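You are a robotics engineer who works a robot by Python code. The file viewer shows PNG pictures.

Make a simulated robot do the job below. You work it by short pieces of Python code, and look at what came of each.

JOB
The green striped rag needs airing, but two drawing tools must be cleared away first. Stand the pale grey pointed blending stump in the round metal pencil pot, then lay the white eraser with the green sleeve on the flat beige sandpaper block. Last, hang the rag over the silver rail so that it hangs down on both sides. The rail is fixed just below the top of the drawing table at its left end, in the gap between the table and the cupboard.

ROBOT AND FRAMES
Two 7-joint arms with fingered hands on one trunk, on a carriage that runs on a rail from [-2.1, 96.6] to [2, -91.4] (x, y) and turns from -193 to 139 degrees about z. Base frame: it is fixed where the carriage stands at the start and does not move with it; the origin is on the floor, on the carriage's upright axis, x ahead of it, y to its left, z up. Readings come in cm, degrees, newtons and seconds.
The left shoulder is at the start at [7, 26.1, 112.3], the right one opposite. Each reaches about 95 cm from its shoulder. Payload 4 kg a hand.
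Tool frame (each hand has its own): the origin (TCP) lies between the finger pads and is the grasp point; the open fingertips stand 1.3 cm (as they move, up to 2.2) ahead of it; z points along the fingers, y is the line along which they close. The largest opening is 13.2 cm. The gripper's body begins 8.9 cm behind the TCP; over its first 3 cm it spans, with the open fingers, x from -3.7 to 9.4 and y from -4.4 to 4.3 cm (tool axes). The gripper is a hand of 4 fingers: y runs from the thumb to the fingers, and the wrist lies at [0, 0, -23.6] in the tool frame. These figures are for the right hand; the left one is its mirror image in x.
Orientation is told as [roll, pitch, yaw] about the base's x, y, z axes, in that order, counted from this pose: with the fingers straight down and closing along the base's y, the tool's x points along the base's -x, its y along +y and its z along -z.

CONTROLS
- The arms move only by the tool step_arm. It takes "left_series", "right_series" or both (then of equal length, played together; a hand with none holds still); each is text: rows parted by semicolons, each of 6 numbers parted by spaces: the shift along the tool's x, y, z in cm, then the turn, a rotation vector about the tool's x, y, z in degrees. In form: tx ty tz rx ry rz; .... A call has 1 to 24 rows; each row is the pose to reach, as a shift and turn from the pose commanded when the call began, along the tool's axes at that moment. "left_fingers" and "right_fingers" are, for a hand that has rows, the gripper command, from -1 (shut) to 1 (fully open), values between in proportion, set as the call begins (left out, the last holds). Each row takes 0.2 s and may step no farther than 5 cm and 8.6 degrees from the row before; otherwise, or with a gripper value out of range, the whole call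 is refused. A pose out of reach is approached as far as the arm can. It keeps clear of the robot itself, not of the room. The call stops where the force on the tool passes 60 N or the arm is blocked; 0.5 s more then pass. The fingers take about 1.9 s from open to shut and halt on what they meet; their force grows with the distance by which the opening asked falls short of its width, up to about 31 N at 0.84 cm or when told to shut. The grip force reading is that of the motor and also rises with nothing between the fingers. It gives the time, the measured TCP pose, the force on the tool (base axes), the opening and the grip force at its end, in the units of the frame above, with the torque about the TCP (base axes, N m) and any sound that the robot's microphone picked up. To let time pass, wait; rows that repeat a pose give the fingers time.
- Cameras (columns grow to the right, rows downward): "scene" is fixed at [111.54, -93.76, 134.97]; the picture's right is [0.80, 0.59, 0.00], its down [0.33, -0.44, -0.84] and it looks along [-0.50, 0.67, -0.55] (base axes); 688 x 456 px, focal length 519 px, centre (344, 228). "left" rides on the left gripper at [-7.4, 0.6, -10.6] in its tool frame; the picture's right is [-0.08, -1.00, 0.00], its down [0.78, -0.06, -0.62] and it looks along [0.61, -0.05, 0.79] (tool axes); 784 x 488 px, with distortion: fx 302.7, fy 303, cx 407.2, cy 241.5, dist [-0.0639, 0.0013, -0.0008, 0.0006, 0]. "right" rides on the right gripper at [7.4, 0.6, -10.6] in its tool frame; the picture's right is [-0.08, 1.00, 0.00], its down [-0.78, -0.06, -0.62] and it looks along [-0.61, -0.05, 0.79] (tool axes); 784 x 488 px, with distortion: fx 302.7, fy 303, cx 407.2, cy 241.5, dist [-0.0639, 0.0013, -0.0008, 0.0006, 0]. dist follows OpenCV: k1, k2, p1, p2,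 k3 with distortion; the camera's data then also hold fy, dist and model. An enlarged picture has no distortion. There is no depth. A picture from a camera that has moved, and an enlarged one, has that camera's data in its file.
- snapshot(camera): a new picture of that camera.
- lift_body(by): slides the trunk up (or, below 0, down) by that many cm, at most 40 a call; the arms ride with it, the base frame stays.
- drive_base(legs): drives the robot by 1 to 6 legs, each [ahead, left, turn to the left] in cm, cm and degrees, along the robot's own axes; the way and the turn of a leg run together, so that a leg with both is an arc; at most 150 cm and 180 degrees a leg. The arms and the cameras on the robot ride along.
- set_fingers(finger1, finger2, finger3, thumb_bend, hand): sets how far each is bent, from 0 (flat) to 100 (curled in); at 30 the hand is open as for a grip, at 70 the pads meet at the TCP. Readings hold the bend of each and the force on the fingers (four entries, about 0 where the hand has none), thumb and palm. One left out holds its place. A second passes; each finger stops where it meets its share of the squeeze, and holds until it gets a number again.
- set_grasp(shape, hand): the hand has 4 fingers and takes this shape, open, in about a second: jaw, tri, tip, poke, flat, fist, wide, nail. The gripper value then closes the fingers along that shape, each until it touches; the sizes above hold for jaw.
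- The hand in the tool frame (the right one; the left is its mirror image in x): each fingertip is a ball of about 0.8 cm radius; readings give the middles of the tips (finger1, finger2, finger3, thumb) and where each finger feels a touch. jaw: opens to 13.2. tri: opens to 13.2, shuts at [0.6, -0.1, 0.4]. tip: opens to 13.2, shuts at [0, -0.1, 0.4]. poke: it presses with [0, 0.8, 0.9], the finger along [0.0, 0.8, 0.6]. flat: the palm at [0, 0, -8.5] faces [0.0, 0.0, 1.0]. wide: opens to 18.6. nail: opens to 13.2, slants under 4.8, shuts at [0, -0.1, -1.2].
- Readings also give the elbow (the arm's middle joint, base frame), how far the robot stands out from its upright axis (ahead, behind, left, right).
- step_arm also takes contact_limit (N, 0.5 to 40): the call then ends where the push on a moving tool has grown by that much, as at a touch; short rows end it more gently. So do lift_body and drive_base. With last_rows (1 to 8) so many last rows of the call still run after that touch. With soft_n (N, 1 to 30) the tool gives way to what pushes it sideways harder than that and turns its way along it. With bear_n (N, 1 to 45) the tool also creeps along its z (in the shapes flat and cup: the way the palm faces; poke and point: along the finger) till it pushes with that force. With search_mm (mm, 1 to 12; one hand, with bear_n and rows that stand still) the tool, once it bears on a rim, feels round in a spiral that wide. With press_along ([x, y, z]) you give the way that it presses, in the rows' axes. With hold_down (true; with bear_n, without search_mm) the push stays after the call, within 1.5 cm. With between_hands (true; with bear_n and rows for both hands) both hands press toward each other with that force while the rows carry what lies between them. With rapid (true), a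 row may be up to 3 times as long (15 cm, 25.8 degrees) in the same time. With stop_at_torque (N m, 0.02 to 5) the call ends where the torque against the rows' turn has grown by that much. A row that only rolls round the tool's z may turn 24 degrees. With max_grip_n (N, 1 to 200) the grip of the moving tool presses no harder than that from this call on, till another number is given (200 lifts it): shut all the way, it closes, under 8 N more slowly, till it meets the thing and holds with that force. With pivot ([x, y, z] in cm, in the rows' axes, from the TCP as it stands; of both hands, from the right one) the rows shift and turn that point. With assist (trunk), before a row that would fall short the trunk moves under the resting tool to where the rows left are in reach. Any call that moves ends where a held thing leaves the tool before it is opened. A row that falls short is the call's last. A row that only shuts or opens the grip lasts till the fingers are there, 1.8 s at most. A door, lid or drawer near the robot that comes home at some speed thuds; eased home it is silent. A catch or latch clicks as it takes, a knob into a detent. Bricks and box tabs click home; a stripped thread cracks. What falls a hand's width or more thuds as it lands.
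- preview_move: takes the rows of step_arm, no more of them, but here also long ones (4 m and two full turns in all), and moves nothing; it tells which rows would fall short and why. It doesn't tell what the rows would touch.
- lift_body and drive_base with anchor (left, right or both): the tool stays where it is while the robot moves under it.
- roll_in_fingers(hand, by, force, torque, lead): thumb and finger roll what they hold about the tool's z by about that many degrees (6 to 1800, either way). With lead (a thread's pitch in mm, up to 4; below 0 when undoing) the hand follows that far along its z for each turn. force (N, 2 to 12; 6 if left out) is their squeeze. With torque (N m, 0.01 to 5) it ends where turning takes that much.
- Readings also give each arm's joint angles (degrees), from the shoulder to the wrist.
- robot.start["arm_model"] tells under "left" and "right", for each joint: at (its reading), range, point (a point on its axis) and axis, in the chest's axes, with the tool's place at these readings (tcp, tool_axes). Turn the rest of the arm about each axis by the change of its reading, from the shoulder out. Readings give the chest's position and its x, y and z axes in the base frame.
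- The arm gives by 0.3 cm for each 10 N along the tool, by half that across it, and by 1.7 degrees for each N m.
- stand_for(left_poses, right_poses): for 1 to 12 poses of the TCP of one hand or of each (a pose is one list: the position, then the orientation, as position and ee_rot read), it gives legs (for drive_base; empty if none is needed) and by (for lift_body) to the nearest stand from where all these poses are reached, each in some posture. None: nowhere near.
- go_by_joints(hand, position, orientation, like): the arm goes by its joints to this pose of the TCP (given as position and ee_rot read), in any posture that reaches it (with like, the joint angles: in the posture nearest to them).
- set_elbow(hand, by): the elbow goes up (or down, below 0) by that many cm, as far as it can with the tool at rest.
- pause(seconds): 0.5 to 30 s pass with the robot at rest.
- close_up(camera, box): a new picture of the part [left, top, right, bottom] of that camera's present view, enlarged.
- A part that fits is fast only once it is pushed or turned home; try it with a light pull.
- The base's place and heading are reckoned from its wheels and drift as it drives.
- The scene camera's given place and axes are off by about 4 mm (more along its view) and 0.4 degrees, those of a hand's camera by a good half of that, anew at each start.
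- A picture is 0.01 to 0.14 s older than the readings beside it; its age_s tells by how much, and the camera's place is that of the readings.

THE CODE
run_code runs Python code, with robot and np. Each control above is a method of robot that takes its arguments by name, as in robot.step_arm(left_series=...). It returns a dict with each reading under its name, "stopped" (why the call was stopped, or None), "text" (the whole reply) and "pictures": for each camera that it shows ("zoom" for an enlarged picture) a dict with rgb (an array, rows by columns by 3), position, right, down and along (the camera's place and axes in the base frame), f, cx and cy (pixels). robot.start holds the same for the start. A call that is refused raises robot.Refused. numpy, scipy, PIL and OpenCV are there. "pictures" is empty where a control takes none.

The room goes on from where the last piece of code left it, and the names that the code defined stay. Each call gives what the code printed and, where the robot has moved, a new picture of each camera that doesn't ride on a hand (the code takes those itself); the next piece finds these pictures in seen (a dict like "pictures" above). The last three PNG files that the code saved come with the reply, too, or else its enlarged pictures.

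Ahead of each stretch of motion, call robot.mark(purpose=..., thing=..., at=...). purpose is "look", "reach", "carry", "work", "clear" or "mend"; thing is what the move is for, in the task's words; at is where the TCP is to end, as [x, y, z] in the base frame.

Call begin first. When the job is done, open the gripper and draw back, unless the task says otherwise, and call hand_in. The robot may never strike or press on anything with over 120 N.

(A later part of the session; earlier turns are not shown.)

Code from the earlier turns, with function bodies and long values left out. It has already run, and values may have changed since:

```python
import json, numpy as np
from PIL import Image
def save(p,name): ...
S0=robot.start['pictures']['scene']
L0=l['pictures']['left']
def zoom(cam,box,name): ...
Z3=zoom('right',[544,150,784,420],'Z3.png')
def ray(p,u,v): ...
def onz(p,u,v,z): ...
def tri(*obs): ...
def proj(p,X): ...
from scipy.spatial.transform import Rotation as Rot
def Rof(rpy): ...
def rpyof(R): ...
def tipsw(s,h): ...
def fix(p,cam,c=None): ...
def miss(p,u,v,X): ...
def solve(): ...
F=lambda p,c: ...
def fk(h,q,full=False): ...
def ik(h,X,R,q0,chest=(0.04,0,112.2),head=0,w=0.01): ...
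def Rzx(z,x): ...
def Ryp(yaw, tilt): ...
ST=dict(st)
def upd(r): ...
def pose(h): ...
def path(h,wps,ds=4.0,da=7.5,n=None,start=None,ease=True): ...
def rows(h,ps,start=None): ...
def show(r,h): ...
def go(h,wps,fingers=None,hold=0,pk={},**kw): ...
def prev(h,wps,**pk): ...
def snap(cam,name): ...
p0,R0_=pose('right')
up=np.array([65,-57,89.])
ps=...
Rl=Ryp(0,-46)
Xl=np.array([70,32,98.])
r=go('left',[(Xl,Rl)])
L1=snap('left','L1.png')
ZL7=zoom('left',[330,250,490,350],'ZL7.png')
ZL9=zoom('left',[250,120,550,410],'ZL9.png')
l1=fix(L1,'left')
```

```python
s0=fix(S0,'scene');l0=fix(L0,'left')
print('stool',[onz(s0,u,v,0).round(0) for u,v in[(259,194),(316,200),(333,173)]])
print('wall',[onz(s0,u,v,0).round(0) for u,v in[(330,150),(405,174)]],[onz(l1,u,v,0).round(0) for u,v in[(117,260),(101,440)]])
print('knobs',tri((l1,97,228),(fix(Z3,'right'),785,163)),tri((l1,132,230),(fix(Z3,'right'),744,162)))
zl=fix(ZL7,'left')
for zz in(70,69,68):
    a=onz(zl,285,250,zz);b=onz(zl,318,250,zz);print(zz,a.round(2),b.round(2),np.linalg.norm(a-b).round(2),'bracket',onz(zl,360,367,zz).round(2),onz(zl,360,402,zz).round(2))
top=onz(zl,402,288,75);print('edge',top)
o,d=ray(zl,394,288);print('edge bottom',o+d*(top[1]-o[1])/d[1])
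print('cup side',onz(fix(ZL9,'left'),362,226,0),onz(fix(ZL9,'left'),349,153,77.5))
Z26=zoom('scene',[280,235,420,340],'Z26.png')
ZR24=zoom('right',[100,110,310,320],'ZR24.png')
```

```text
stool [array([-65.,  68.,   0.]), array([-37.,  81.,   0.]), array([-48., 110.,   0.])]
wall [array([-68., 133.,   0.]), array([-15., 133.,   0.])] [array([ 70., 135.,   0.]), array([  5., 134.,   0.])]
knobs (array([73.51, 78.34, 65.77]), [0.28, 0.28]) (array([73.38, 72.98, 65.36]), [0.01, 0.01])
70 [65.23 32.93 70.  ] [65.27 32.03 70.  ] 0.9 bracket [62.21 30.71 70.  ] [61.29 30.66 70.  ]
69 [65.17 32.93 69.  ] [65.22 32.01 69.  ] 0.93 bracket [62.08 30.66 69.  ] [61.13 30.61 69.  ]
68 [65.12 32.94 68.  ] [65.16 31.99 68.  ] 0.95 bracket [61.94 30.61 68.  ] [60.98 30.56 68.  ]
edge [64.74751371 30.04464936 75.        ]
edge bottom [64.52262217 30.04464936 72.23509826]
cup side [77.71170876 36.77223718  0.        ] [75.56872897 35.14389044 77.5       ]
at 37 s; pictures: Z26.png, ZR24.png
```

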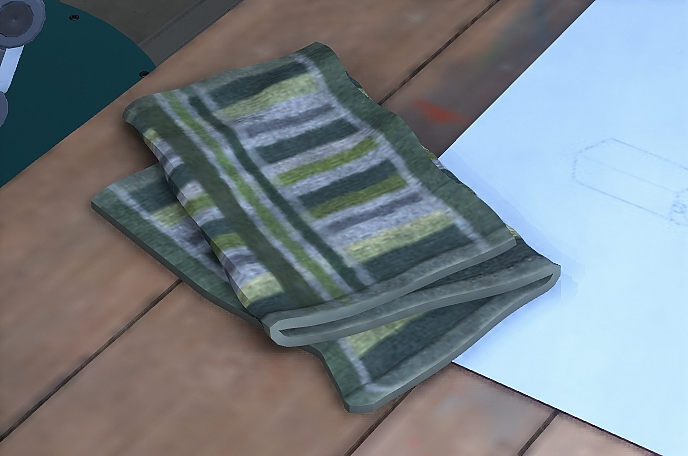

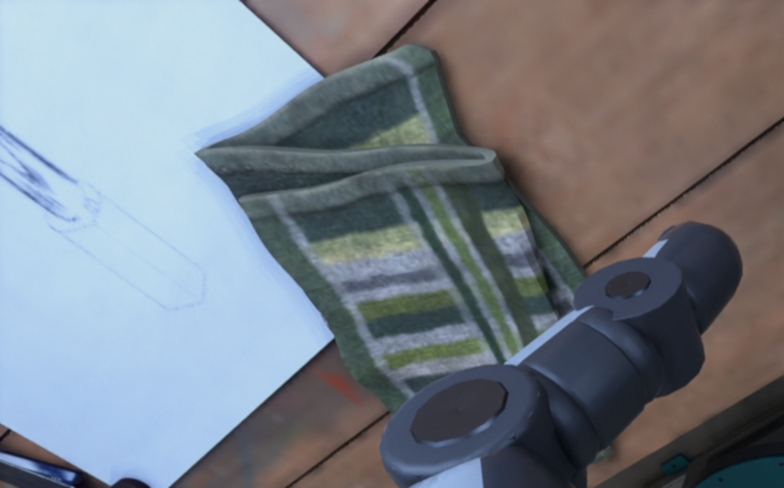

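```python
zs=fix(Z26,'scene');zr=fix(ZR24,'right')
print(tri((zs,515,238),(zr,238,200)),tri((zs,268,325),(zr,497,160)),tri((zs,559,266),(zr,195,153)))
hem=np.array([onz(zs,u,v,z) for u,v,z in[(322,43,76.0),(352,90,76.05),(400,130,76.1),(450,178,76.2),(515,238,76.4)]]);print(hem.round(2))
print('crest',onz(zs,124,116,75.9).round(2))
qr=np.array(ST['right_joint angles']);ql=np.array(ST['left_joint angles'])
def Ryrp(yaw,tilt,roll): return Rot.from_euler('x',roll,degrees=True).as_matrix()@Ryp(yaw,tilt)
q=qr
for nm,X,R,ch in[('pinch',[67.6,-34.4,76.8],Ryp(158,0),(0,0,112.5)),('lift',[66,-33,111],Ryp(170,0),(0,0,112.5)),('lift+10',[66,-33,111],Ryp(170,0),(0,0,122.5)),
  ('over',[72.5,33,108],Ryp(181,0),(-1,52,112.5)),('over+10',[72.5,33,108],Ryp(181,0),(-1,52,122.5)),('low',[72.5,31.5,82],Ryp(181,0),(-1,52,112.5)),('low+10',[72.5,31.5,82],Ryp(181,0),(-1,52,122.5)),
  ('out',[70,39,74],Ryrp(181,33,-20),(-1,52,112.5)),('end',[70,38,62],Ryrp(181,33,-25),(-1,52,112.5)),('end+10',[70,38,62],Ryrp(181,33,-25),(-1,52,122.5))]:
    q,e,el=ik('right',X,R,q,chest=np.array(ch));print(nm,q.round(0),round(e,2),el.round(0),'wrist',(X-23.6*R[:,2]).round(0))
Rw=Ryp(-62,-80)
q,e,el=ik('left',[56,16,90],Rw,ql);print('left',q.round(0),e,el.round(0),Rw[:,2])
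```

```text
(array([ 76.5 , -34.37,  76.33]), [0.03, 0.03]) (array([ 71.74, -44.43,  76.42]), [0.14, 0.14]) (array([ 78.65, -34.5 ,  76.06]), [0.03, 0.03])
[[ 62.06 -27.73  76.  ]
 [ 65.26 -29.86  76.05]
 [ 68.62 -31.02  76.1 ]
 [ 72.21 -32.56  76.2 ]
 [ 76.53 -34.39  76.4 ]]
crest [ 58.32 -37.04  75.9 ]
pinch [  72.   38.  -73.   55. -105.   86.  -52.] 0.0 [ 37. -47. 104.] wrist [ 68. -34. 100.]
lift [104.  35. -75.  51. -96. 115. -63.] 0.0 [ 38. -45. 121.] wrist [ 66. -33. 135.]
lift+10 [ 94.  40. -76.  61. -96. 106. -59.] 0.0 [ 38. -47. 126.] wrist [ 66. -33. 135.]
over [104.   8. -78.  19. -99. 108. -80.] 0.0 [ 42.  24. 122.] wrist [ 72.  33. 132.]
over+10 [ 94.  15. -78.  33. -99. 101. -73.] 0.0 [ 43.  20. 126.] wrist [ 72.  33. 132.]
low [  81.   17.  -80.   36. -101.   88.  -73.] 0.0 [ 42.  18. 108.] wrist [ 72.  32. 106.]
low+10 [  74.   12.  -80.   25. -103.   79.  -78.] 0.0 [ 42.  21. 113.] wrist [ 72.  32. 106.]
out [  75.   17.  -91.   72. -141.   79.  -33.] 0.0 [ 41.  18. 103.] wrist [57. 46. 93.]
end [  65.    9.  -95.   55. -149.   69.  -33.] 0.0 [40. 23. 97.] wrist [57. 46. 80.]
end+10 [  56.   -3.  -92.   27. -154.   53.  -36.] 0.0 [ 37.  31. 102.] wrist [57. 46. 80.]
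left [  90.   64. -112.  110. -153.  -17.  -38.] 0.0003537076031692197 [ 26.  58. 111.] [ 0.46233923 -0.86953363 -0.17364818]
at 37 s; pictures: none, as the robot has not moved
```

```python
Rr=Ryp(156,0);Xr=np.array([67.7,-34.8,76.9])
robot.mark(purpose='reach',thing='green striped rag',at=list(Xr))
r=upd(robot.set_grasp(shape='jaw',hand='right'))
r=go('right',[([66.8,-42,85.5],Ryp(154,3)),(Xr+[0,0,4.5],Rr)],fingers=-0.48,pk=dict(ds=3.2),hold=1)
R3=snap('right','R3.png');Z27=zoom('scene',[280,215,420,340],'Z27.png');ZR25=zoom('right',[250,20,570,340],'ZR25.png')
```

```text
stopped None | t 40.7
  position [67.66, -34.77, 81.43]
  ee_rot [0.3, -0.2, 155.8]
  wrist_force [-0.5, 0.5, 0.0]
  finger_gap 3.51
  gripper_force 0.0
  finger forces [0.1, 0.0, 0.0, 0.0, 0.1, 0.0]
  fingertips [[2.32, 2.4, 0.51], [0.01, 2.34, 0.51], [-2.34, 2.42, 0.51], [0.12, -2.71, 0.37]]
  joint angles [75.3, 39.1, -72.9, 57.2, -103.9, 90.6, -49.4]
  elbow [36.87, -47.11, 105.36]
  chest [0.06, -0.04, 112.36] [0.08, -0.08, -0.1]
at 41 s; pictures: scene, R3.png, Z27.png, ZR25.png
```

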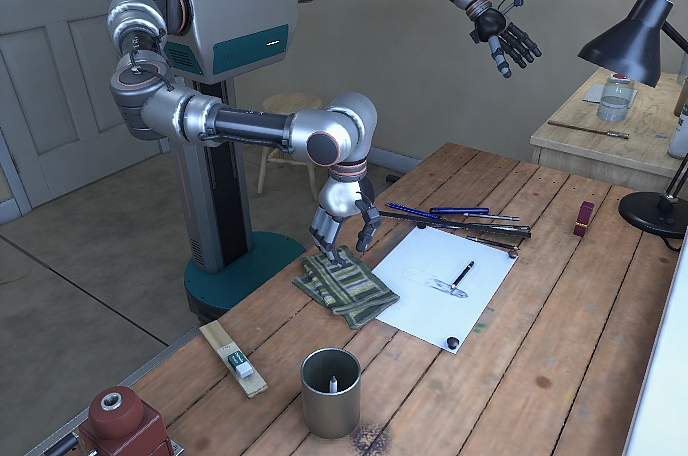

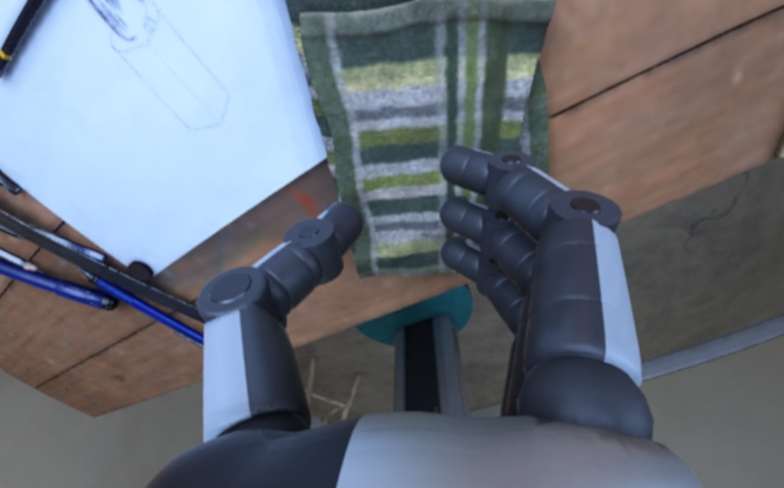

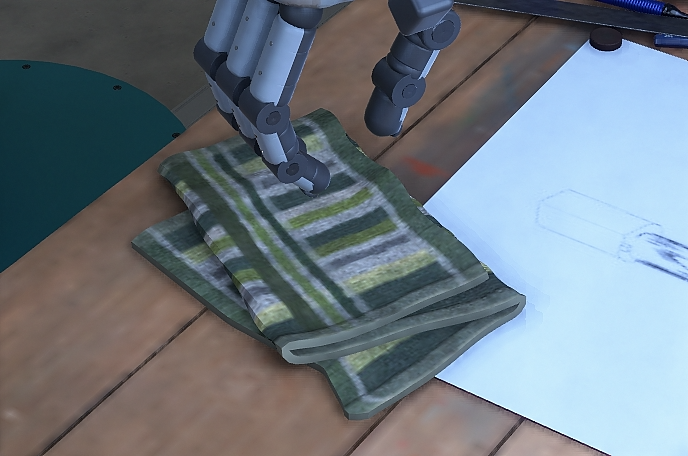

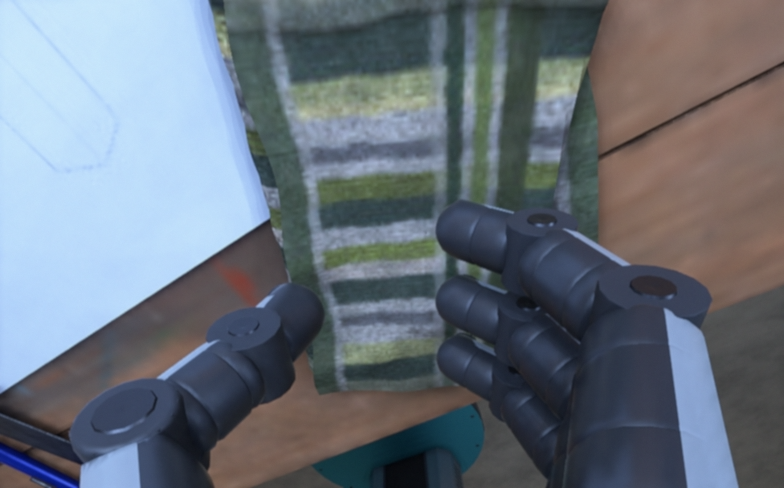

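```python
zr=fix(ZR25,'right');r3=fix(R3,'right');p0,R0_=pose('right')
for u,v in[(248,120),(272,170),(283,220),(290,270),(318,392)]: print('hem in tool',(R0_.T@(onz(zr,u,v,76.1)-p0)).round(2))
for u,v in[(301,14),(358,276),(554,2)]: print('corner',(R0_.T@(onz(r3,u,v,76.2)-p0)).round(2))
for u,v in[(292,130),(312,220),(322,270)]: print('white line',(R0_.T@(onz(zr,u,v,76.1)-p0)).round(2))
```

```text
hem in tool [ 4.76 -4.28  5.29]
hem in tool [ 3.1  -3.86  5.3 ]
hem in tool [ 1.23 -3.88  5.31]
hem in tool [-0.91 -4.07  5.31]
hem in tool [-7.95 -4.12  5.34]
corner [ 8.06 -4.01  5.18]
corner [-7.8  -4.19  5.24]
corner [7.74 7.01 5.24]
white line [ 4.35 -2.88  5.3 ]
white line [ 1.15 -2.78  5.31]
white line [-1.02 -2.75  5.32]
at 41 s; pictures: none, as the robot has not moved
```

```python
p0,R0_=pose('right')
r=go('right',[(np.array([p0[0],p0[1],77.15]),Rr)],pk=dict(n=4),hold=2);print(r.get('right_mean force'))
r=upd(robot.step_arm(right_series='; '.join(['0 0 0 0 0 0']*3),bear_n=3.5));show(r,'right');print(r.get('right_mean force'))
```

```text
stopped None | t 42.0
  position [67.62, -34.75, 77.11]
  ee_rot [-0.1, 0.1, 156.4]
  wrist_force [-0.6, -0.6, 0.1]
  finger_gap 3.53
  gripper_force 0.0
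  finger forces [0.0, 0.1, 0.0, 0.0, 0.1, 0.0]
  fingertips [[2.34, 2.53, 0.48], [0.03, 2.5, 0.5], [-2.33, 2.5, 0.48], [0.12, -2.71, 0.37]]
  joint angles [71.9, 38.4, -73.3, 55.5, -104.5, 86.1, -50.8]
  elbow [36.9, -46.96, 103.52]
  chest [0.06, -0.03, 112.36] [0.08, -0.08, -0.1]
[0.26, -0.06, 0.0]
stopped None | t 42.8
  position [67.73, -34.83, 76.9]
  ee_rot [-0.1, 0.2, 156.4]
  wrist_force [0.2, -0.6, 3.4]
  finger_gap 3.53
  gripper_force 0.2
  finger forces [0.1, 0.0, 0.0, 0.1, 0.1, 0.0]
  fingertips [[2.34, 2.53, 0.48], [0.03, 2.5, 0.5], [-2.33, 2.5, 0.48], [0.12, -2.71, 0.37]]
  joint angles [71.7, 38.4, -73.3, 55.4, -104.6, 85.9, -50.9]
  elbow [36.69, -46.8, 103.52]
  chest [0.02, -0.02, 112.37] [0.08, -0.08, -0.1]
[0.34, -0.23, 1.74]
at 43 s; pictures: scene
```

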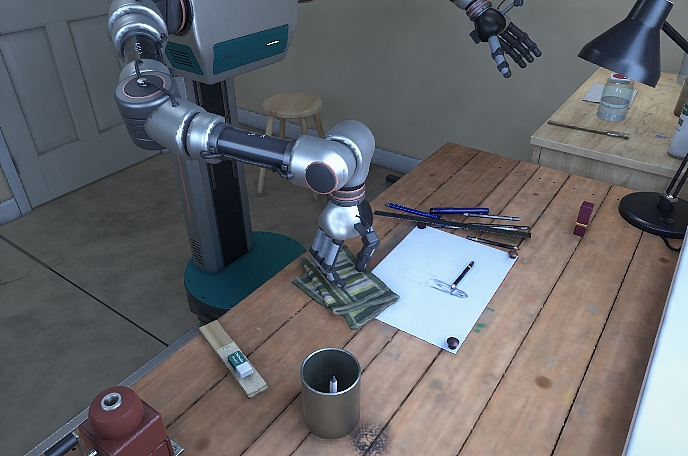

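```python
r=upd(robot.step_arm(right_series='; '.join(['0 0 0 0 0 0']*5),right_fingers=-1,bear_n=3.5,max_grip_n=20));show(r,'right');print(r.get('right_mean force'))
Z28=zoom('scene',[280,225,420,340],'Z28.png');ZR26=zoom('right',[230,0,590,340],'ZR26.png')
```

```text
stopped None | t 44.3
  position [67.72, -34.81, 76.91]
  ee_rot [-0.1, 0.2, 156.4]
  wrist_force [0.5, 0.2, 3.8]
  finger_gap 0.7
  gripper_force 0.1
  finger forces [0.0, 0.0, 0.0, 0.0, 0.1, 0.1]
  fingertips [[2.32, 0.91, 0.53], [0.06, 1.14, 0.48], [-2.3, 0.91, 0.47], [0.01, -1.46, 0.48]]
  joint angles [71.7, 38.4, -73.3, 55.4, -104.6, 85.9, -50.8]
  elbow [36.69, -46.8, 103.52]
  chest [0.02, -0.02, 112.36] [0.08, -0.08, -0.1]
[-0.24, -0.57, 3.02]
at 45 s; pictures: scene, Z28.png, ZR26.png
```

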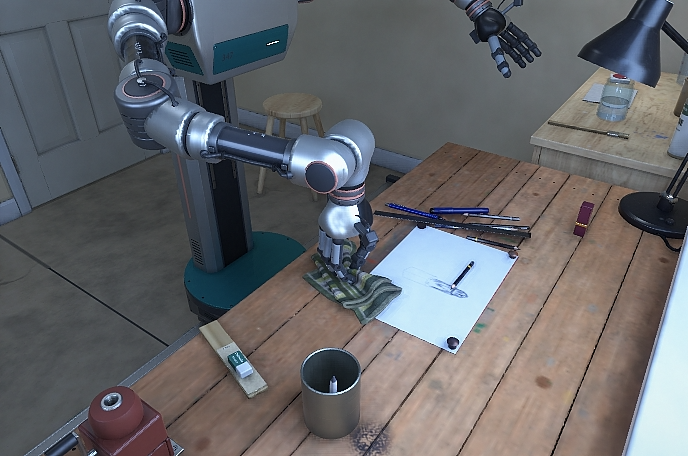

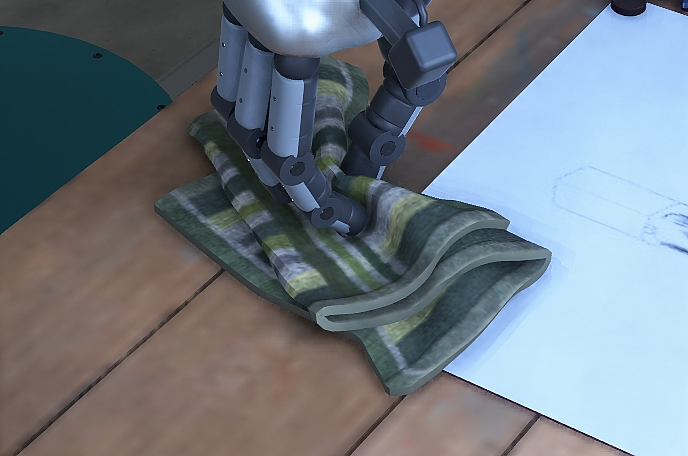

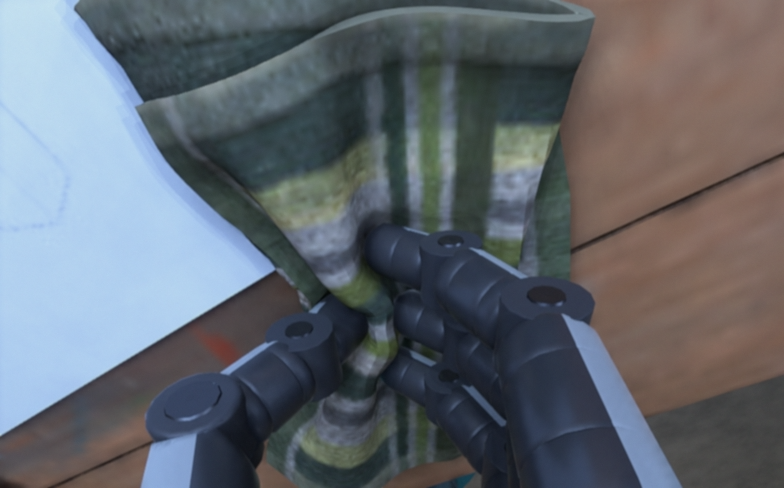

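```python
robot.mark(purpose='carry',thing='green striped rag',at=[72.5,31.5,104])
p0,R0_=pose('right')
r=upd(robot.step_arm(right_series=rows('right',[(p0+[0,0,d],R0_) for d in(0.6,1.8,3.5,5.5,7)])));show(r,'right')
Z29=zoom('scene',[270,205,430,340],'Z29.png');ZR27=zoom('right',[230,0,590,340],'ZR27.png')
```

```text
stopped None | t 46.3
  position [67.72, -34.73, 83.77]
  ee_rot [-0.1, 0.2, 156.4]
  wrist_force [-0.5, -0.4, -0.4]
  finger_gap 0.0
  gripper_force 20.1
  finger forces [0.0, 0.1, 0.1, 0.0, 0.1, 0.0]
  fingertips [[2.33, -0.58, 0.22], [0.04, 1.1, 0.62], [-2.29, -0.71, 0.25], [0.03, -1.12, 0.29]]
  joint angles [77.2, 39.9, -72.5, 58.6, -103.2, 92.5, -49.3]
  elbow [37.1, -47.57, 106.62]
  chest [0.07, -0.03, 112.36] [0.08, -0.08, -0.1]
at 47 s; pictures: scene, Z29.png, ZR27.png
```

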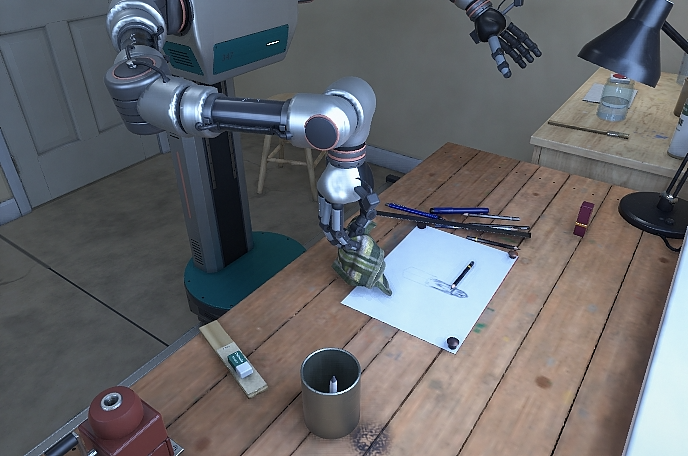

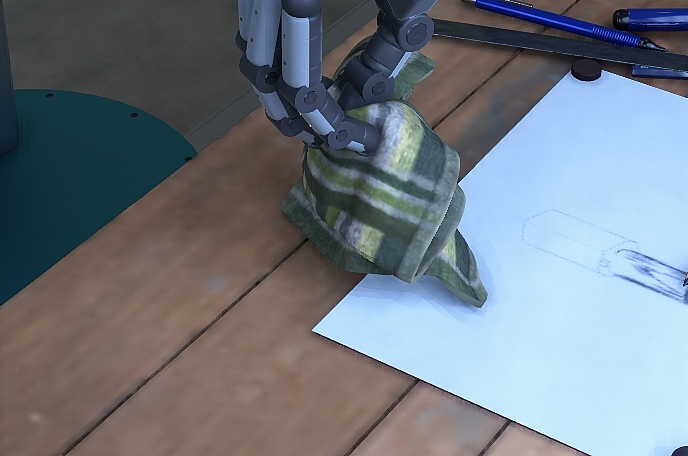

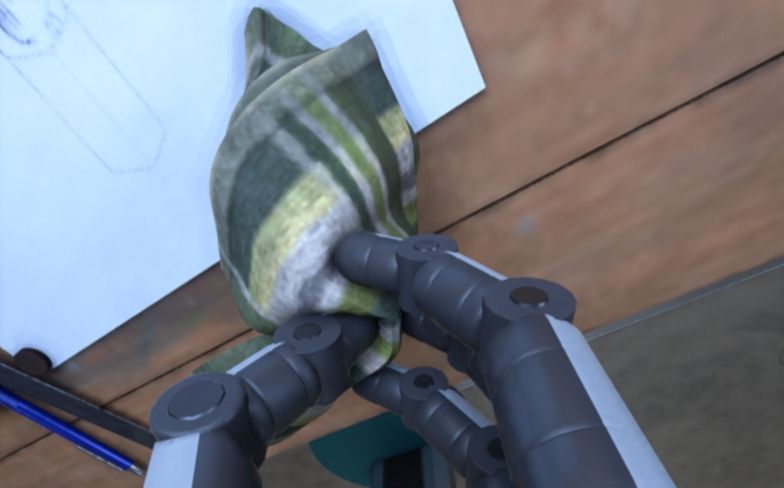

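```python
print(ST['right_bend'])
robot.mark(purpose='mend',thing='green striped rag',at=[68.5,-24,77.5])
r=upd(robot.set_fingers(hand='right',finger1=67,finger3=67,finger2=85,thumb_bend=85));show(r,'right');print(r['right_bend'])
Z30=zoom('scene',[270,205,430,340],'Z30.png');ZR28=zoom('right',[230,0,590,340],'ZR28.png')
```

```text
[75.0, 68.0, 76.0, 69.0]
stopped None | t 48.1
  position [67.7, -34.75, 83.73]
  ee_rot [-0.1, 0.1, 156.4]
  wrist_force [-0.2, -0.1, 0.0]
  finger_gap 1.17
  gripper_force 0.1
  finger forces [0.1, 0.0, 0.1, 0.0, 0.0, 0.0]
  fingertips [[2.25, 1.27, 0.58], [0.06, 1.95, 0.75], [-2.3, 1.3, 0.45], [0.0, 0.57, -0.71]]
  joint angles [77.1, 39.9, -72.5, 58.6, -103.2, 92.4, -49.3]
  elbow [36.9, -47.92, 106.55]
  chest [0.06, -0.04, 112.36] [0.08, -0.08, -0.1]
[67.0, 62.0, 67.0, 79.0]
at 49 s; pictures: scene, Z30.png, ZR28.png
```

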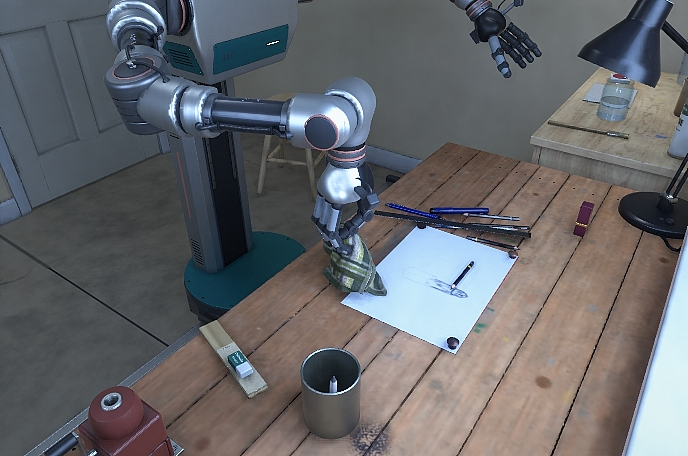

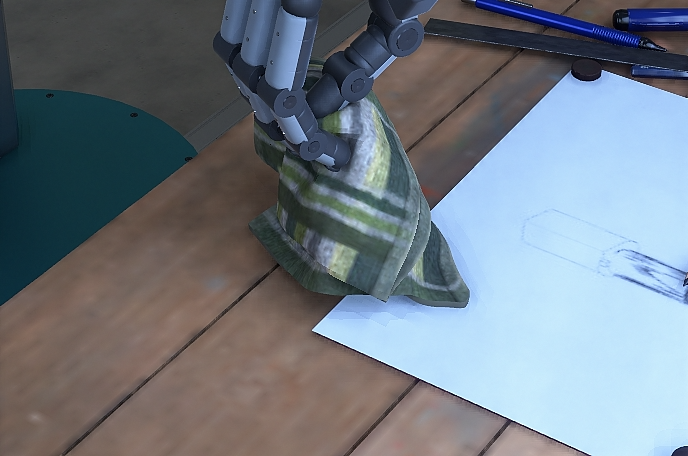

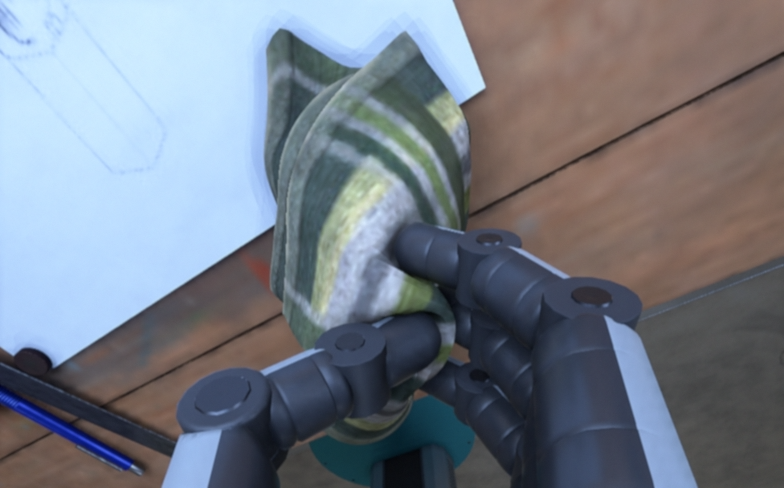

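```python
s0=fix(S0,'scene');print('magnet',onz(s0,421,225,75.6).round(1),'paper corner',onz(fix(Z30,'scene'),311,331,75).round(1))
z=fix(Z30,'scene');print([onz(z,u,v,75.3).round(1) for u,v in[(250,225),(310,290),(467,303)]])
p0,R0_=pose('right')
r=go('right',[([68,-28.5,81.3],Ryp(162,0)),([68.3,-21.5,78.4],Ryp(168,0))],pk=dict(ds=2.2))
Z31=zoom('scene',[290,190,450,325],'Z31.png');R4=snap('right','R4.png')
```

```text
magnet [ 70.2 -12.2  75.6] paper corner [ 70.8 -40.9  75. ]
[array([ 63.1, -36.3,  75.3]), array([ 69. , -38.7,  75.3]), array([ 76.2, -34.7,  75.3])]
stopped None | t 50.7
  position [68.35, -21.6, 78.37]
  ee_rot [0.3, 0.0, 167.6]
  wrist_force [0.3, 0.0, 1.6]
  finger_gap 1.82
  gripper_force 0.1
  finger forces [0.0, 0.1, 0.0, 0.0, 0.0, 0.0]
  fingertips [[2.33, 1.27, 0.53], [0.06, 1.65, 0.62], [-2.3, 1.3, 0.45], [0.01, 1.19, -1.93]]
  joint angles [74.5, 26.3, -75.5, 55.5, -105.8, 88.3, -50.0]
  elbow [40.77, -39.91, 103.94]
  chest [0.06, -0.03, 112.36] [0.08, -0.08, -0.1]
at 52 s; pictures: scene, Z31.png, R4.png
```

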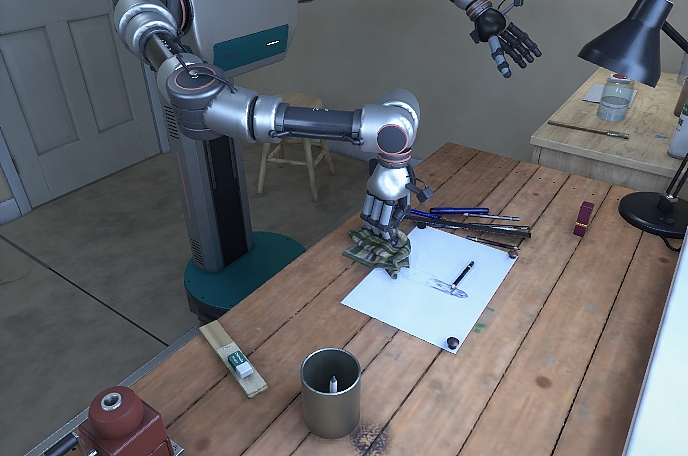

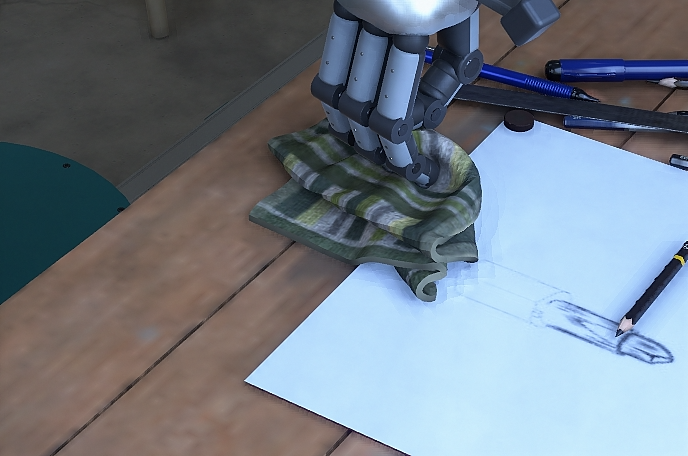

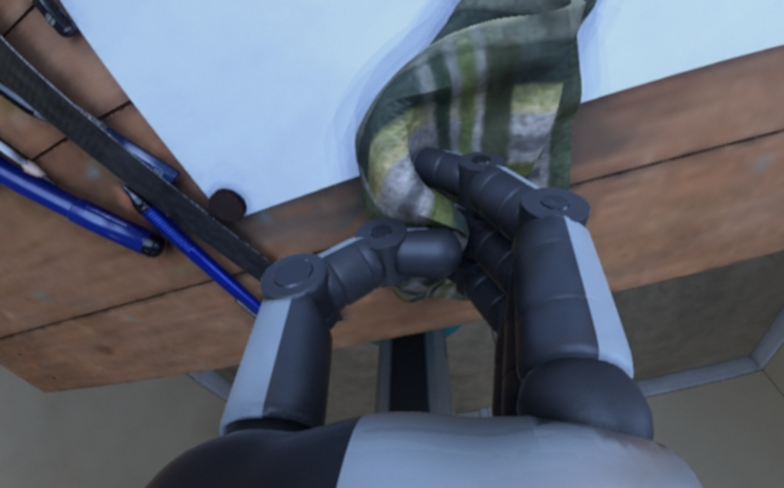

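```python
p0,R0_=pose('right')
ps=[(p0+[0,0.3,0.1],R0_),(p0+[0,0.7,0.3],R0_),(p0+[0,1.0,0.5],R0_),(p0+[0,1.0,0.8],R0_),(p0+[0,1,2.2],R0_),(p0+[0,0.5,4.8],R0_),(p0+[0,-1.5,7.2],R0_),(p0+[0,-3.5,8.2],R0_)]
r=upd(robot.step_arm(right_series=rows('right',ps),right_fingers=-0.4));show(r,'right')
Z32=zoom('scene',[310,200,440,300],'Z32.png');R5=snap('right','R5.png');ZR29=zoom('right',[220,0,580,300],'ZR29.png')
```

```text
stopped None | t 53.6
  position [68.31, -25.01, 86.58]
  ee_rot [0.0, 0.1, 167.7]
  wrist_force [0.6, 0.5, 0.0]
  finger_gap 4.26
  gripper_force 0.9
  finger forces [0.0, 0.1, 0.1, 0.0, 0.0, 0.0]
  fingertips [[2.27, 2.75, 0.41], [0.04, 2.67, 0.49], [-2.28, 2.64, 0.54], [0.02, -3.21, 0.35]]
  joint angles [80.6, 31.0, -73.9, 59.0, -102.8, 95.3, -51.4]
  elbow [40.46, -42.75, 107.52]
  chest [0.07, -0.05, 112.36] [0.08, -0.08, -0.1]
at 54 s; pictures: scene, Z32.png, R5.png, ZR29.png
```

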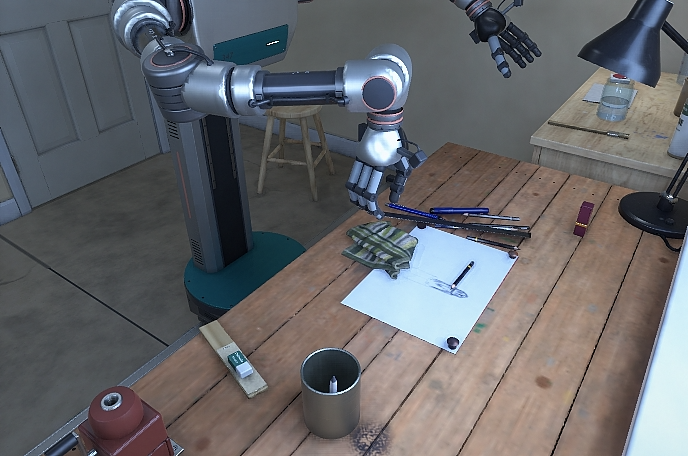

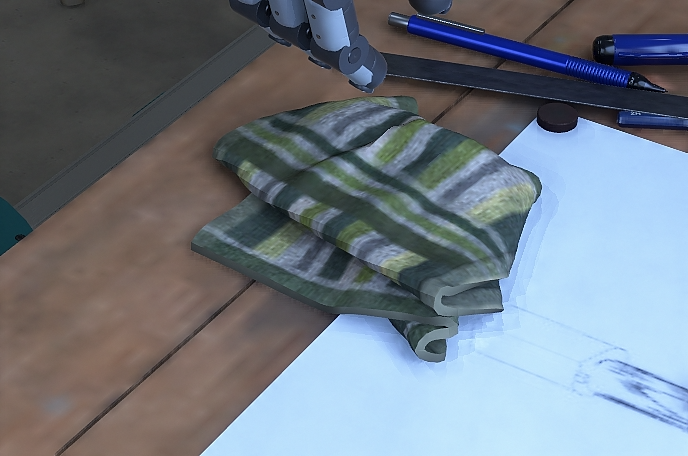

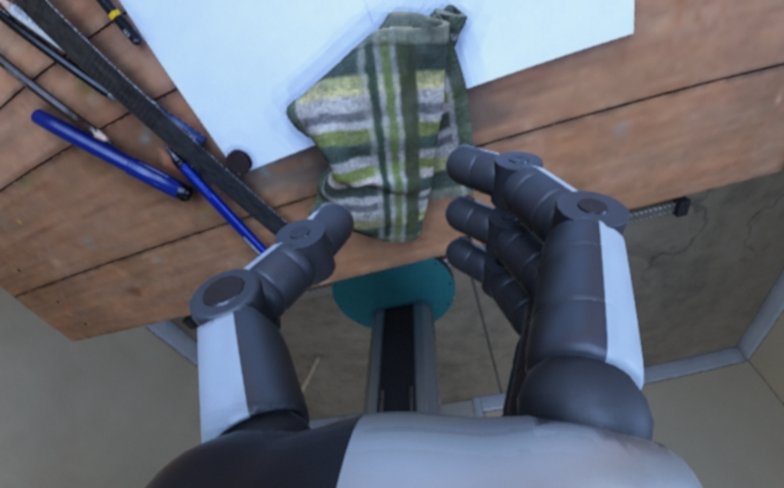

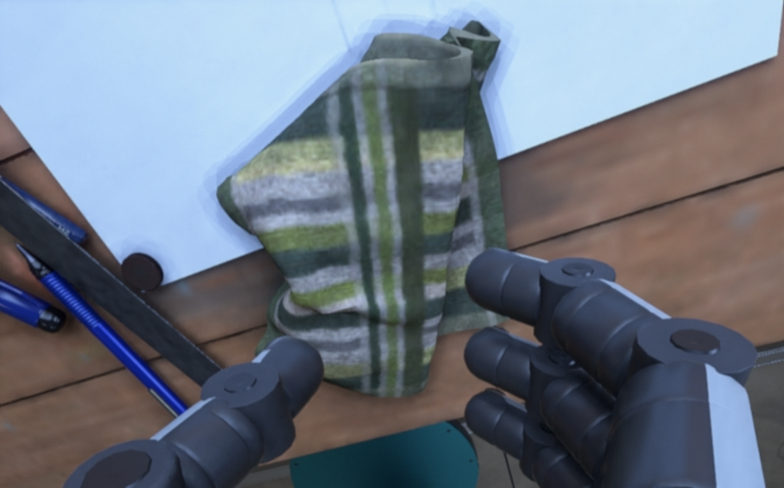

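```python
Z33=zoom('scene',[330,215,420,290],'Z33.png');ZR30=zoom('right',[370,0,530,215],'ZR30.png')
Image.fromarray(Z33['rgb']).resize((1376,912),Image.LANCZOS).point(lambda v:int(255*(v/255)**0.7)).save('a.png')
Image.fromarray(ZR30['rgb']).resize((1568,976),Image.LANCZOS).point(lambda v:int(255*(v/255)**0.8)).save('b.png')
```

```text
at 54 s; pictures: ZR30.png, a.png, b.png
```

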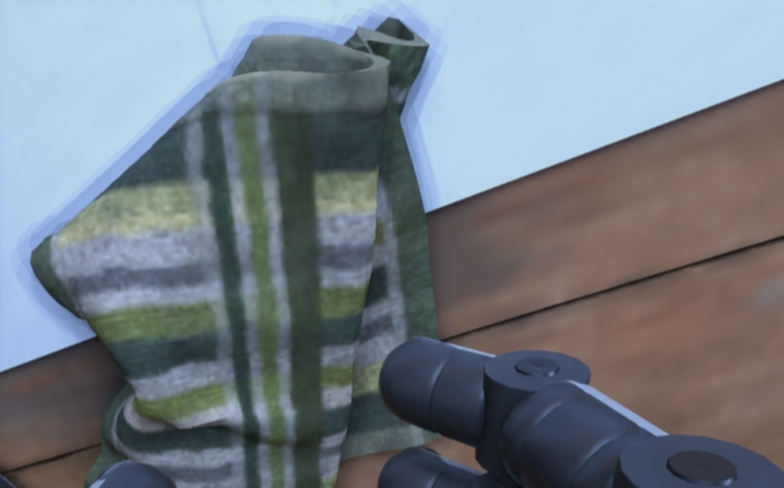

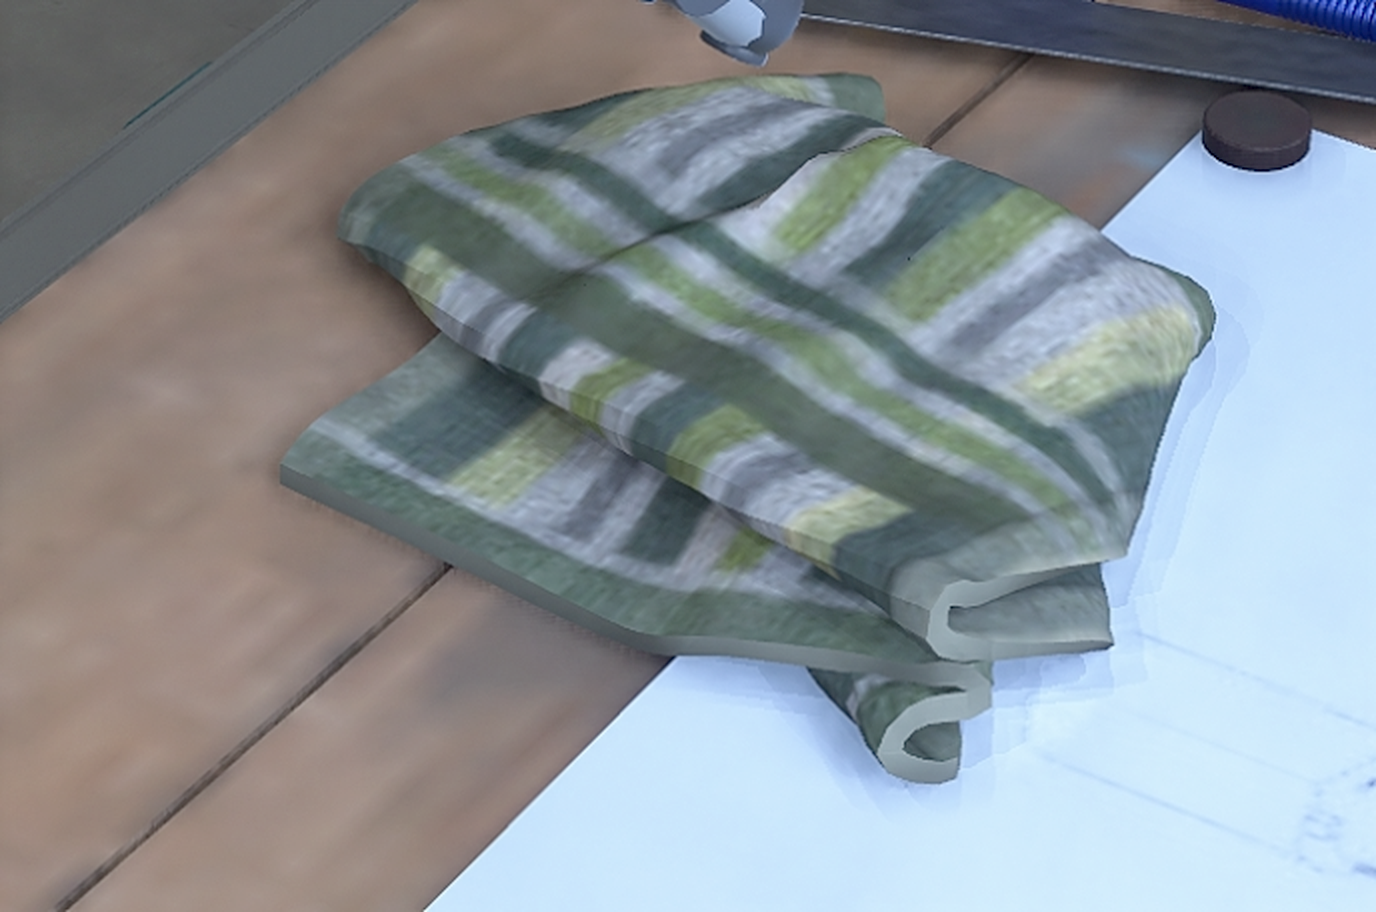

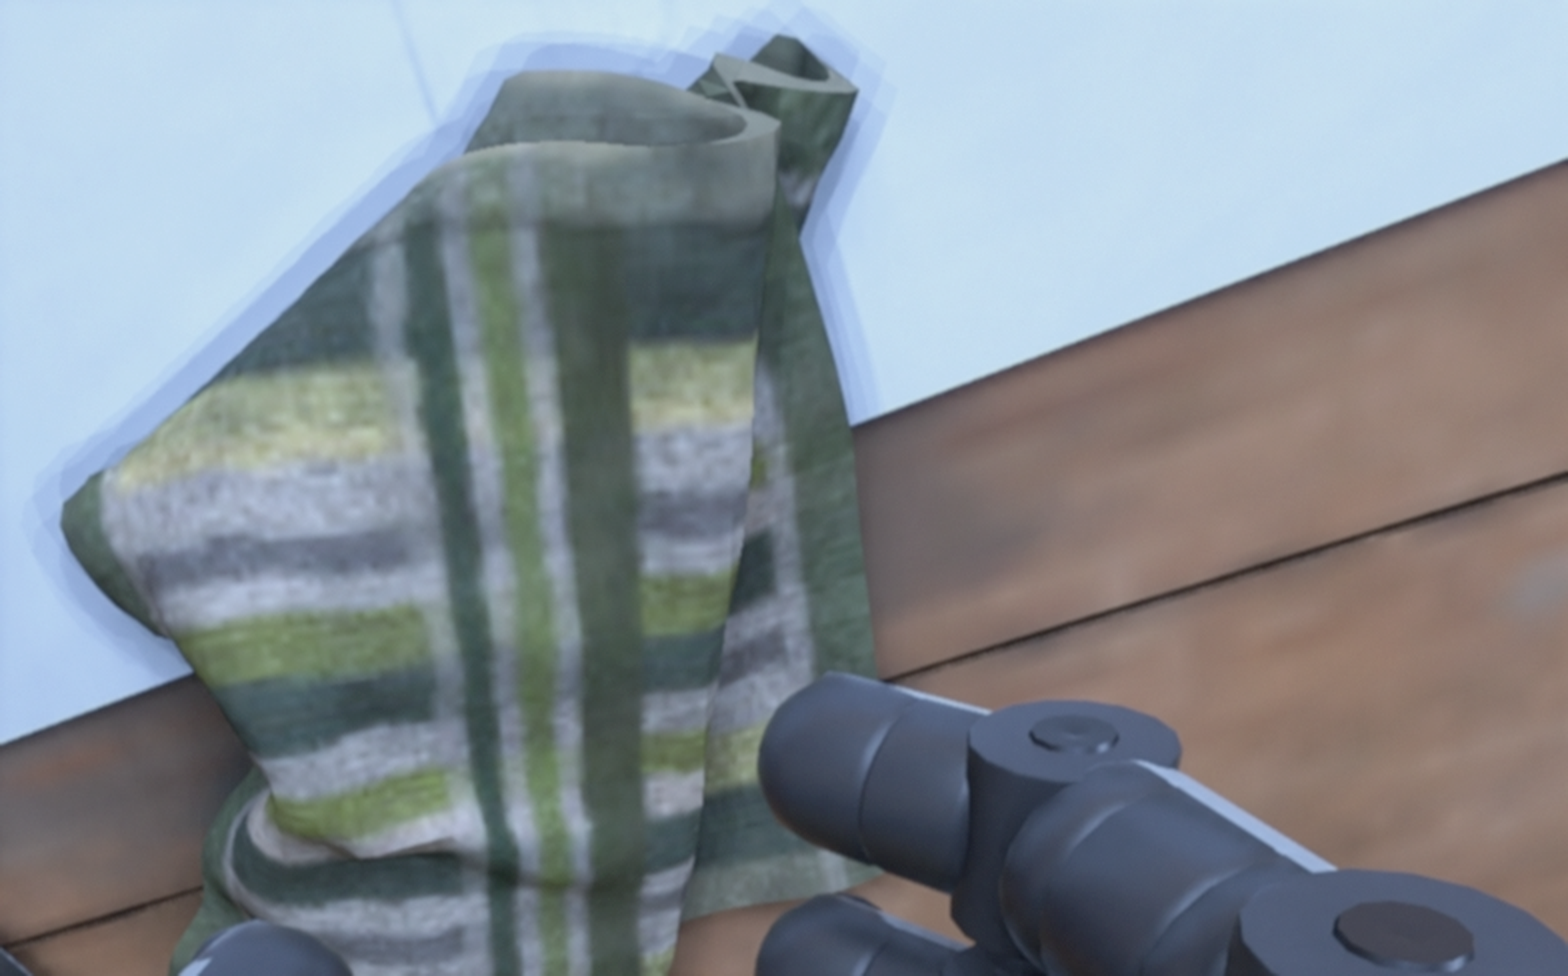

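```python
za=fix(Z33,'scene');zb=fix(ZR30,'right')
def t2(a,b): return tri((za,a[0]/2,a[1]/2),(zb,b[0]/2,b[1]/2))
for n,a,b in[('hem corner',(281,465),(885,875)),('hem kink',(655,636),(858,450)),('hem +x fold',(988,672),(716,55)),('low loop',(880,745),(857,90)),('crest +x',(935,600),(778,122)),('crest yellow',(820,545),(752,385)),('crest green',(690,455),(728,600)),('crest green2',(590,400),(705,750)),('white/dark',(645,570),(790,565)),('top +y',(1210,310),(63,515)),('white side',(318,428),(835,885)),('top mid',(800,345),(520,580))]:
    print(n,t2(a,b))
def curve_tri(pa,A,pb,Bs):
    out=[]
    Bs=np.array(Bs,float);tt=np.linspace(0,len(Bs)-1,200);Bd=np.c_[np.interp(tt,range(len(Bs)),Bs[:,0]),np.interp(tt,range(len(Bs)),Bs[:,1])]
    for a in A:
        c=[tri((pa,*a),(pb,*b)) for b in Bd];i=int(np.argmin([x[1][0] for x in c]));out.append(c[i])
    return out
for c in curve_tri(za,np.array([(450,545),(560,595),(655,636),(760,646),(850,655),(920,662)])/2,zb,np.array([(885,875),(876,670),(855,430),(830,320),(798,228),(770,140)])/2): print(c)
```

```text
hem corner (array([ 62.32, -29.39,  75.18]), [0.14, 0.14])
hem kink (array([ 70.  , -30.06,  75.62]), [0.07, 0.07])
hem +x fold (array([ 75.25, -28.98,  76.65]), [0.02, 0.02])
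low loop (array([ 74.42, -30.71,  76.01]), [0.08, 0.08])
crest +x (array([ 74.48, -29.43,  77.94]), [0.07, 0.07])
crest yellow (array([ 71.77, -28.53,  77.25]), [0.2, 0.2])
crest green (array([ 68.89, -27.59,  77.12]), [0.12, 0.12])
crest green2 (array([ 66.4 , -26.67,  76.59]), [0.13, 0.13])
white/dark (array([ 68.73, -28.68,  75.54]), [0.22, 0.22])
top +y (array([ 72.69, -17.88,  75.89]), [0.06, 0.06])
white side (array([ 62.41, -28.42,  75.33]), [0.08, 0.08])
top mid (array([ 69.76, -24.89,  77.82]), [0.43, 0.43])
(array([ 66.07, -29.82,  75.41]), [0.0, 0.0])
(array([ 68.24, -29.96,  75.51]), [0.02, 0.02])
(array([ 70.09, -30.08,  75.64]), [0.0, 0.0])
(array([ 71.87, -29.92,  76.16]), [0.0, 0.0])
(array([ 73.28, -29.63,  76.46]), [0.0, 0.0])
(array([ 74.27, -29.43,  76.68]), [0.08, 0.08])
at 54 s; pictures: none, as the robot has not moved
```

```python
Rh=Ryp(87,-12)@Rot.from_euler('x',-2,degrees=True).as_matrix()
Bh=np.array([67.95,-28.9,76.2]);Xh=Bh-Rh@np.array([0,-0.05,0.43])
robot.mark(purpose='mend',thing='green striped rag',at=list(Xh.round(1)))
r=upd(robot.set_grasp(shape='tip',hand='right'))
r=go('right',[(Xh-Rh[:,2]*3.5,Rh)],fingers=-0.5)
ZR31=zoom('right',[240,60,580,300],'ZR31.png');Z34=zoom('scene',[330,215,420,290],'Z34.png')
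zr=fix(ZR31,'right');print([proj(zr,x).round(0) for x in[(62.32,-29.5,75.3),(66.07,-29.82,75.41),(70.09,-30.08,75.64),(65.45,-28.8,75.35),(70.45,-29,75.5)]])
```

```text
stopped None | t 57.5
  position [68.07, -29.91, 79.95]
  ee_rot [1.9, -12.2, 86.9]
  wrist_force [-0.2, 0.1, -0.6]
  finger_gap 3.3
  gripper_force 0.1
  finger forces [0.1, 0.0, 0.0, 0.1, 0.0, 0.1]
  fingertips [[2.28, 9.96, -0.95], [-0.02, 2.4, 0.49], [-2.3, 10.41, -1.26], [0.0, -2.54, 0.47]]
  joint angles [70.5, 36.5, -66.6, 53.4, -97.0, 87.9, 16.3]
  elbow [37.07, -46.09, 103.14]
  chest [0.06, -0.04, 112.36] [0.08, -0.08, -0.1]
[array([580., 187.]), array([443., 198.]), array([296., 214.]), array([467., 224.]), array([292., 244.])]
at 57 s; pictures: scene, ZR31.png, Z34.png
```

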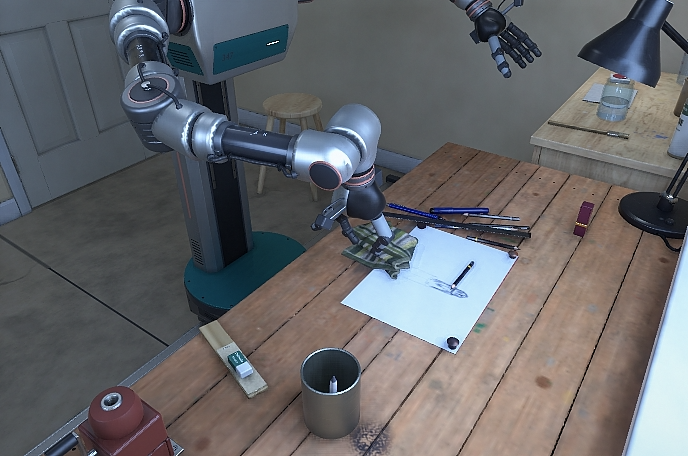

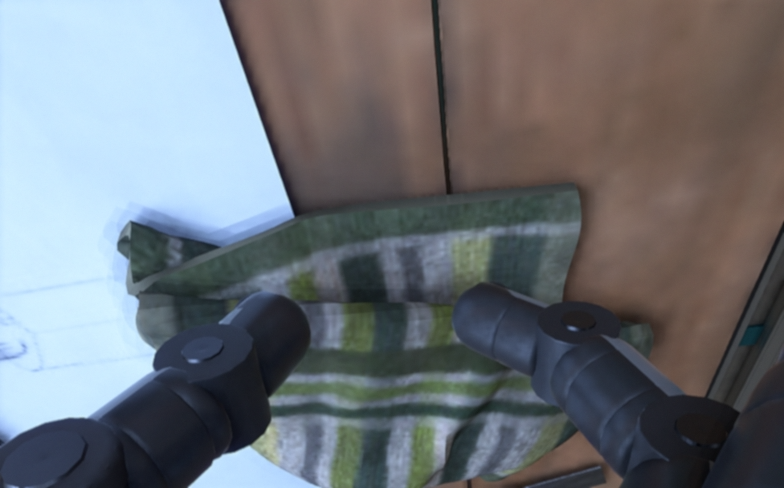

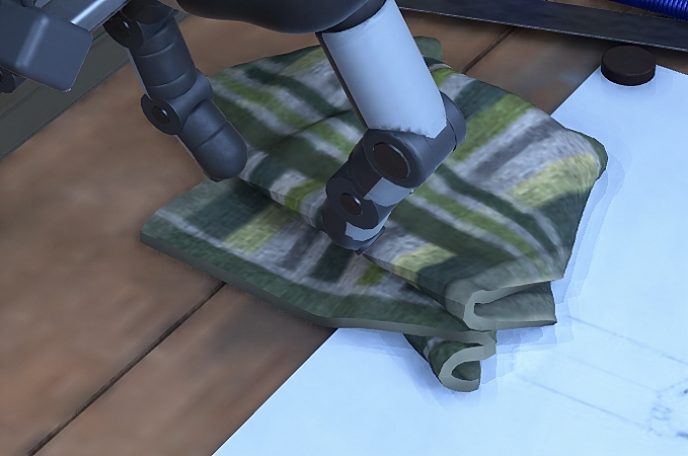

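```python
print(Xh)
r=go('right',[(Xh,Rh)],pk=dict(n=3),hold=1)
r=upd(robot.step_arm(right_series='; '.join(['0 0 0 0 0 0']*3),bear_n=3.5));show(r,'right');print(r.get('right_mean force'),tipsw(ST,'right').round(2))
ZR32=zoom('right',[240,80,580,320],'ZR32.png');Z35=zoom('scene',[330,215,420,290],'Z35.png')
```

```text
[ 67.91039008 -28.98775761  76.62205409]
stopped None | t 58.5
  position [67.92, -28.9, 76.83]
  ee_rot [2.2, -11.9, 87.0]
  wrist_force [1.6, -1.3, 3.0]
  finger_gap 3.35
  gripper_force 0.1
  finger forces [0.1, 0.0, 0.0, 0.1, 0.0, 0.0]
  fingertips [[2.28, 9.96, -0.95], [-0.02, 2.4, 0.49], [-2.32, 10.21, -1.2], [0.06, -2.55, 0.34]]
  joint angles [68.3, 34.9, -67.4, 51.9, -97.8, 85.3, 16.0]
  elbow [37.39, -45.19, 101.72]
  chest [0.04, 0.05, 112.33] [0.08, -0.08, -0.1]
stopped None | t 59.2
  position [67.92, -28.88, 76.8]
  ee_rot [2.2, -11.8, 87.0]
  wrist_force [-0.3, -0.6, 3.3]
  finger_gap 3.38
  gripper_force 0.0
  finger forces [0.0, 0.1, 0.1, 0.0, 0.0, 0.0]
  fingertips [[2.28, 9.96, -0.95], [-0.02, 2.4, 0.49], [-2.32, 10.21, -1.2], [0.06, -2.55, 0.34]]
  joint angles [68.3, 35.0, -67.4, 52.0, -97.8, 85.2, 16.0]
  elbow [37.36, -44.95, 101.86]
  chest [0.05, 0.04, 112.32] [0.08, -0.08, -0.1]
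[0.26, -0.47, 3.42] [[ 57.89 -30.86  77.64]
 [ 65.51 -28.65  76.41]
 [ 57.88 -26.41  78.83]
 [ 70.45 -28.98  76.36]]
at 59 s; pictures: scene, ZR32.png, Z35.png
```

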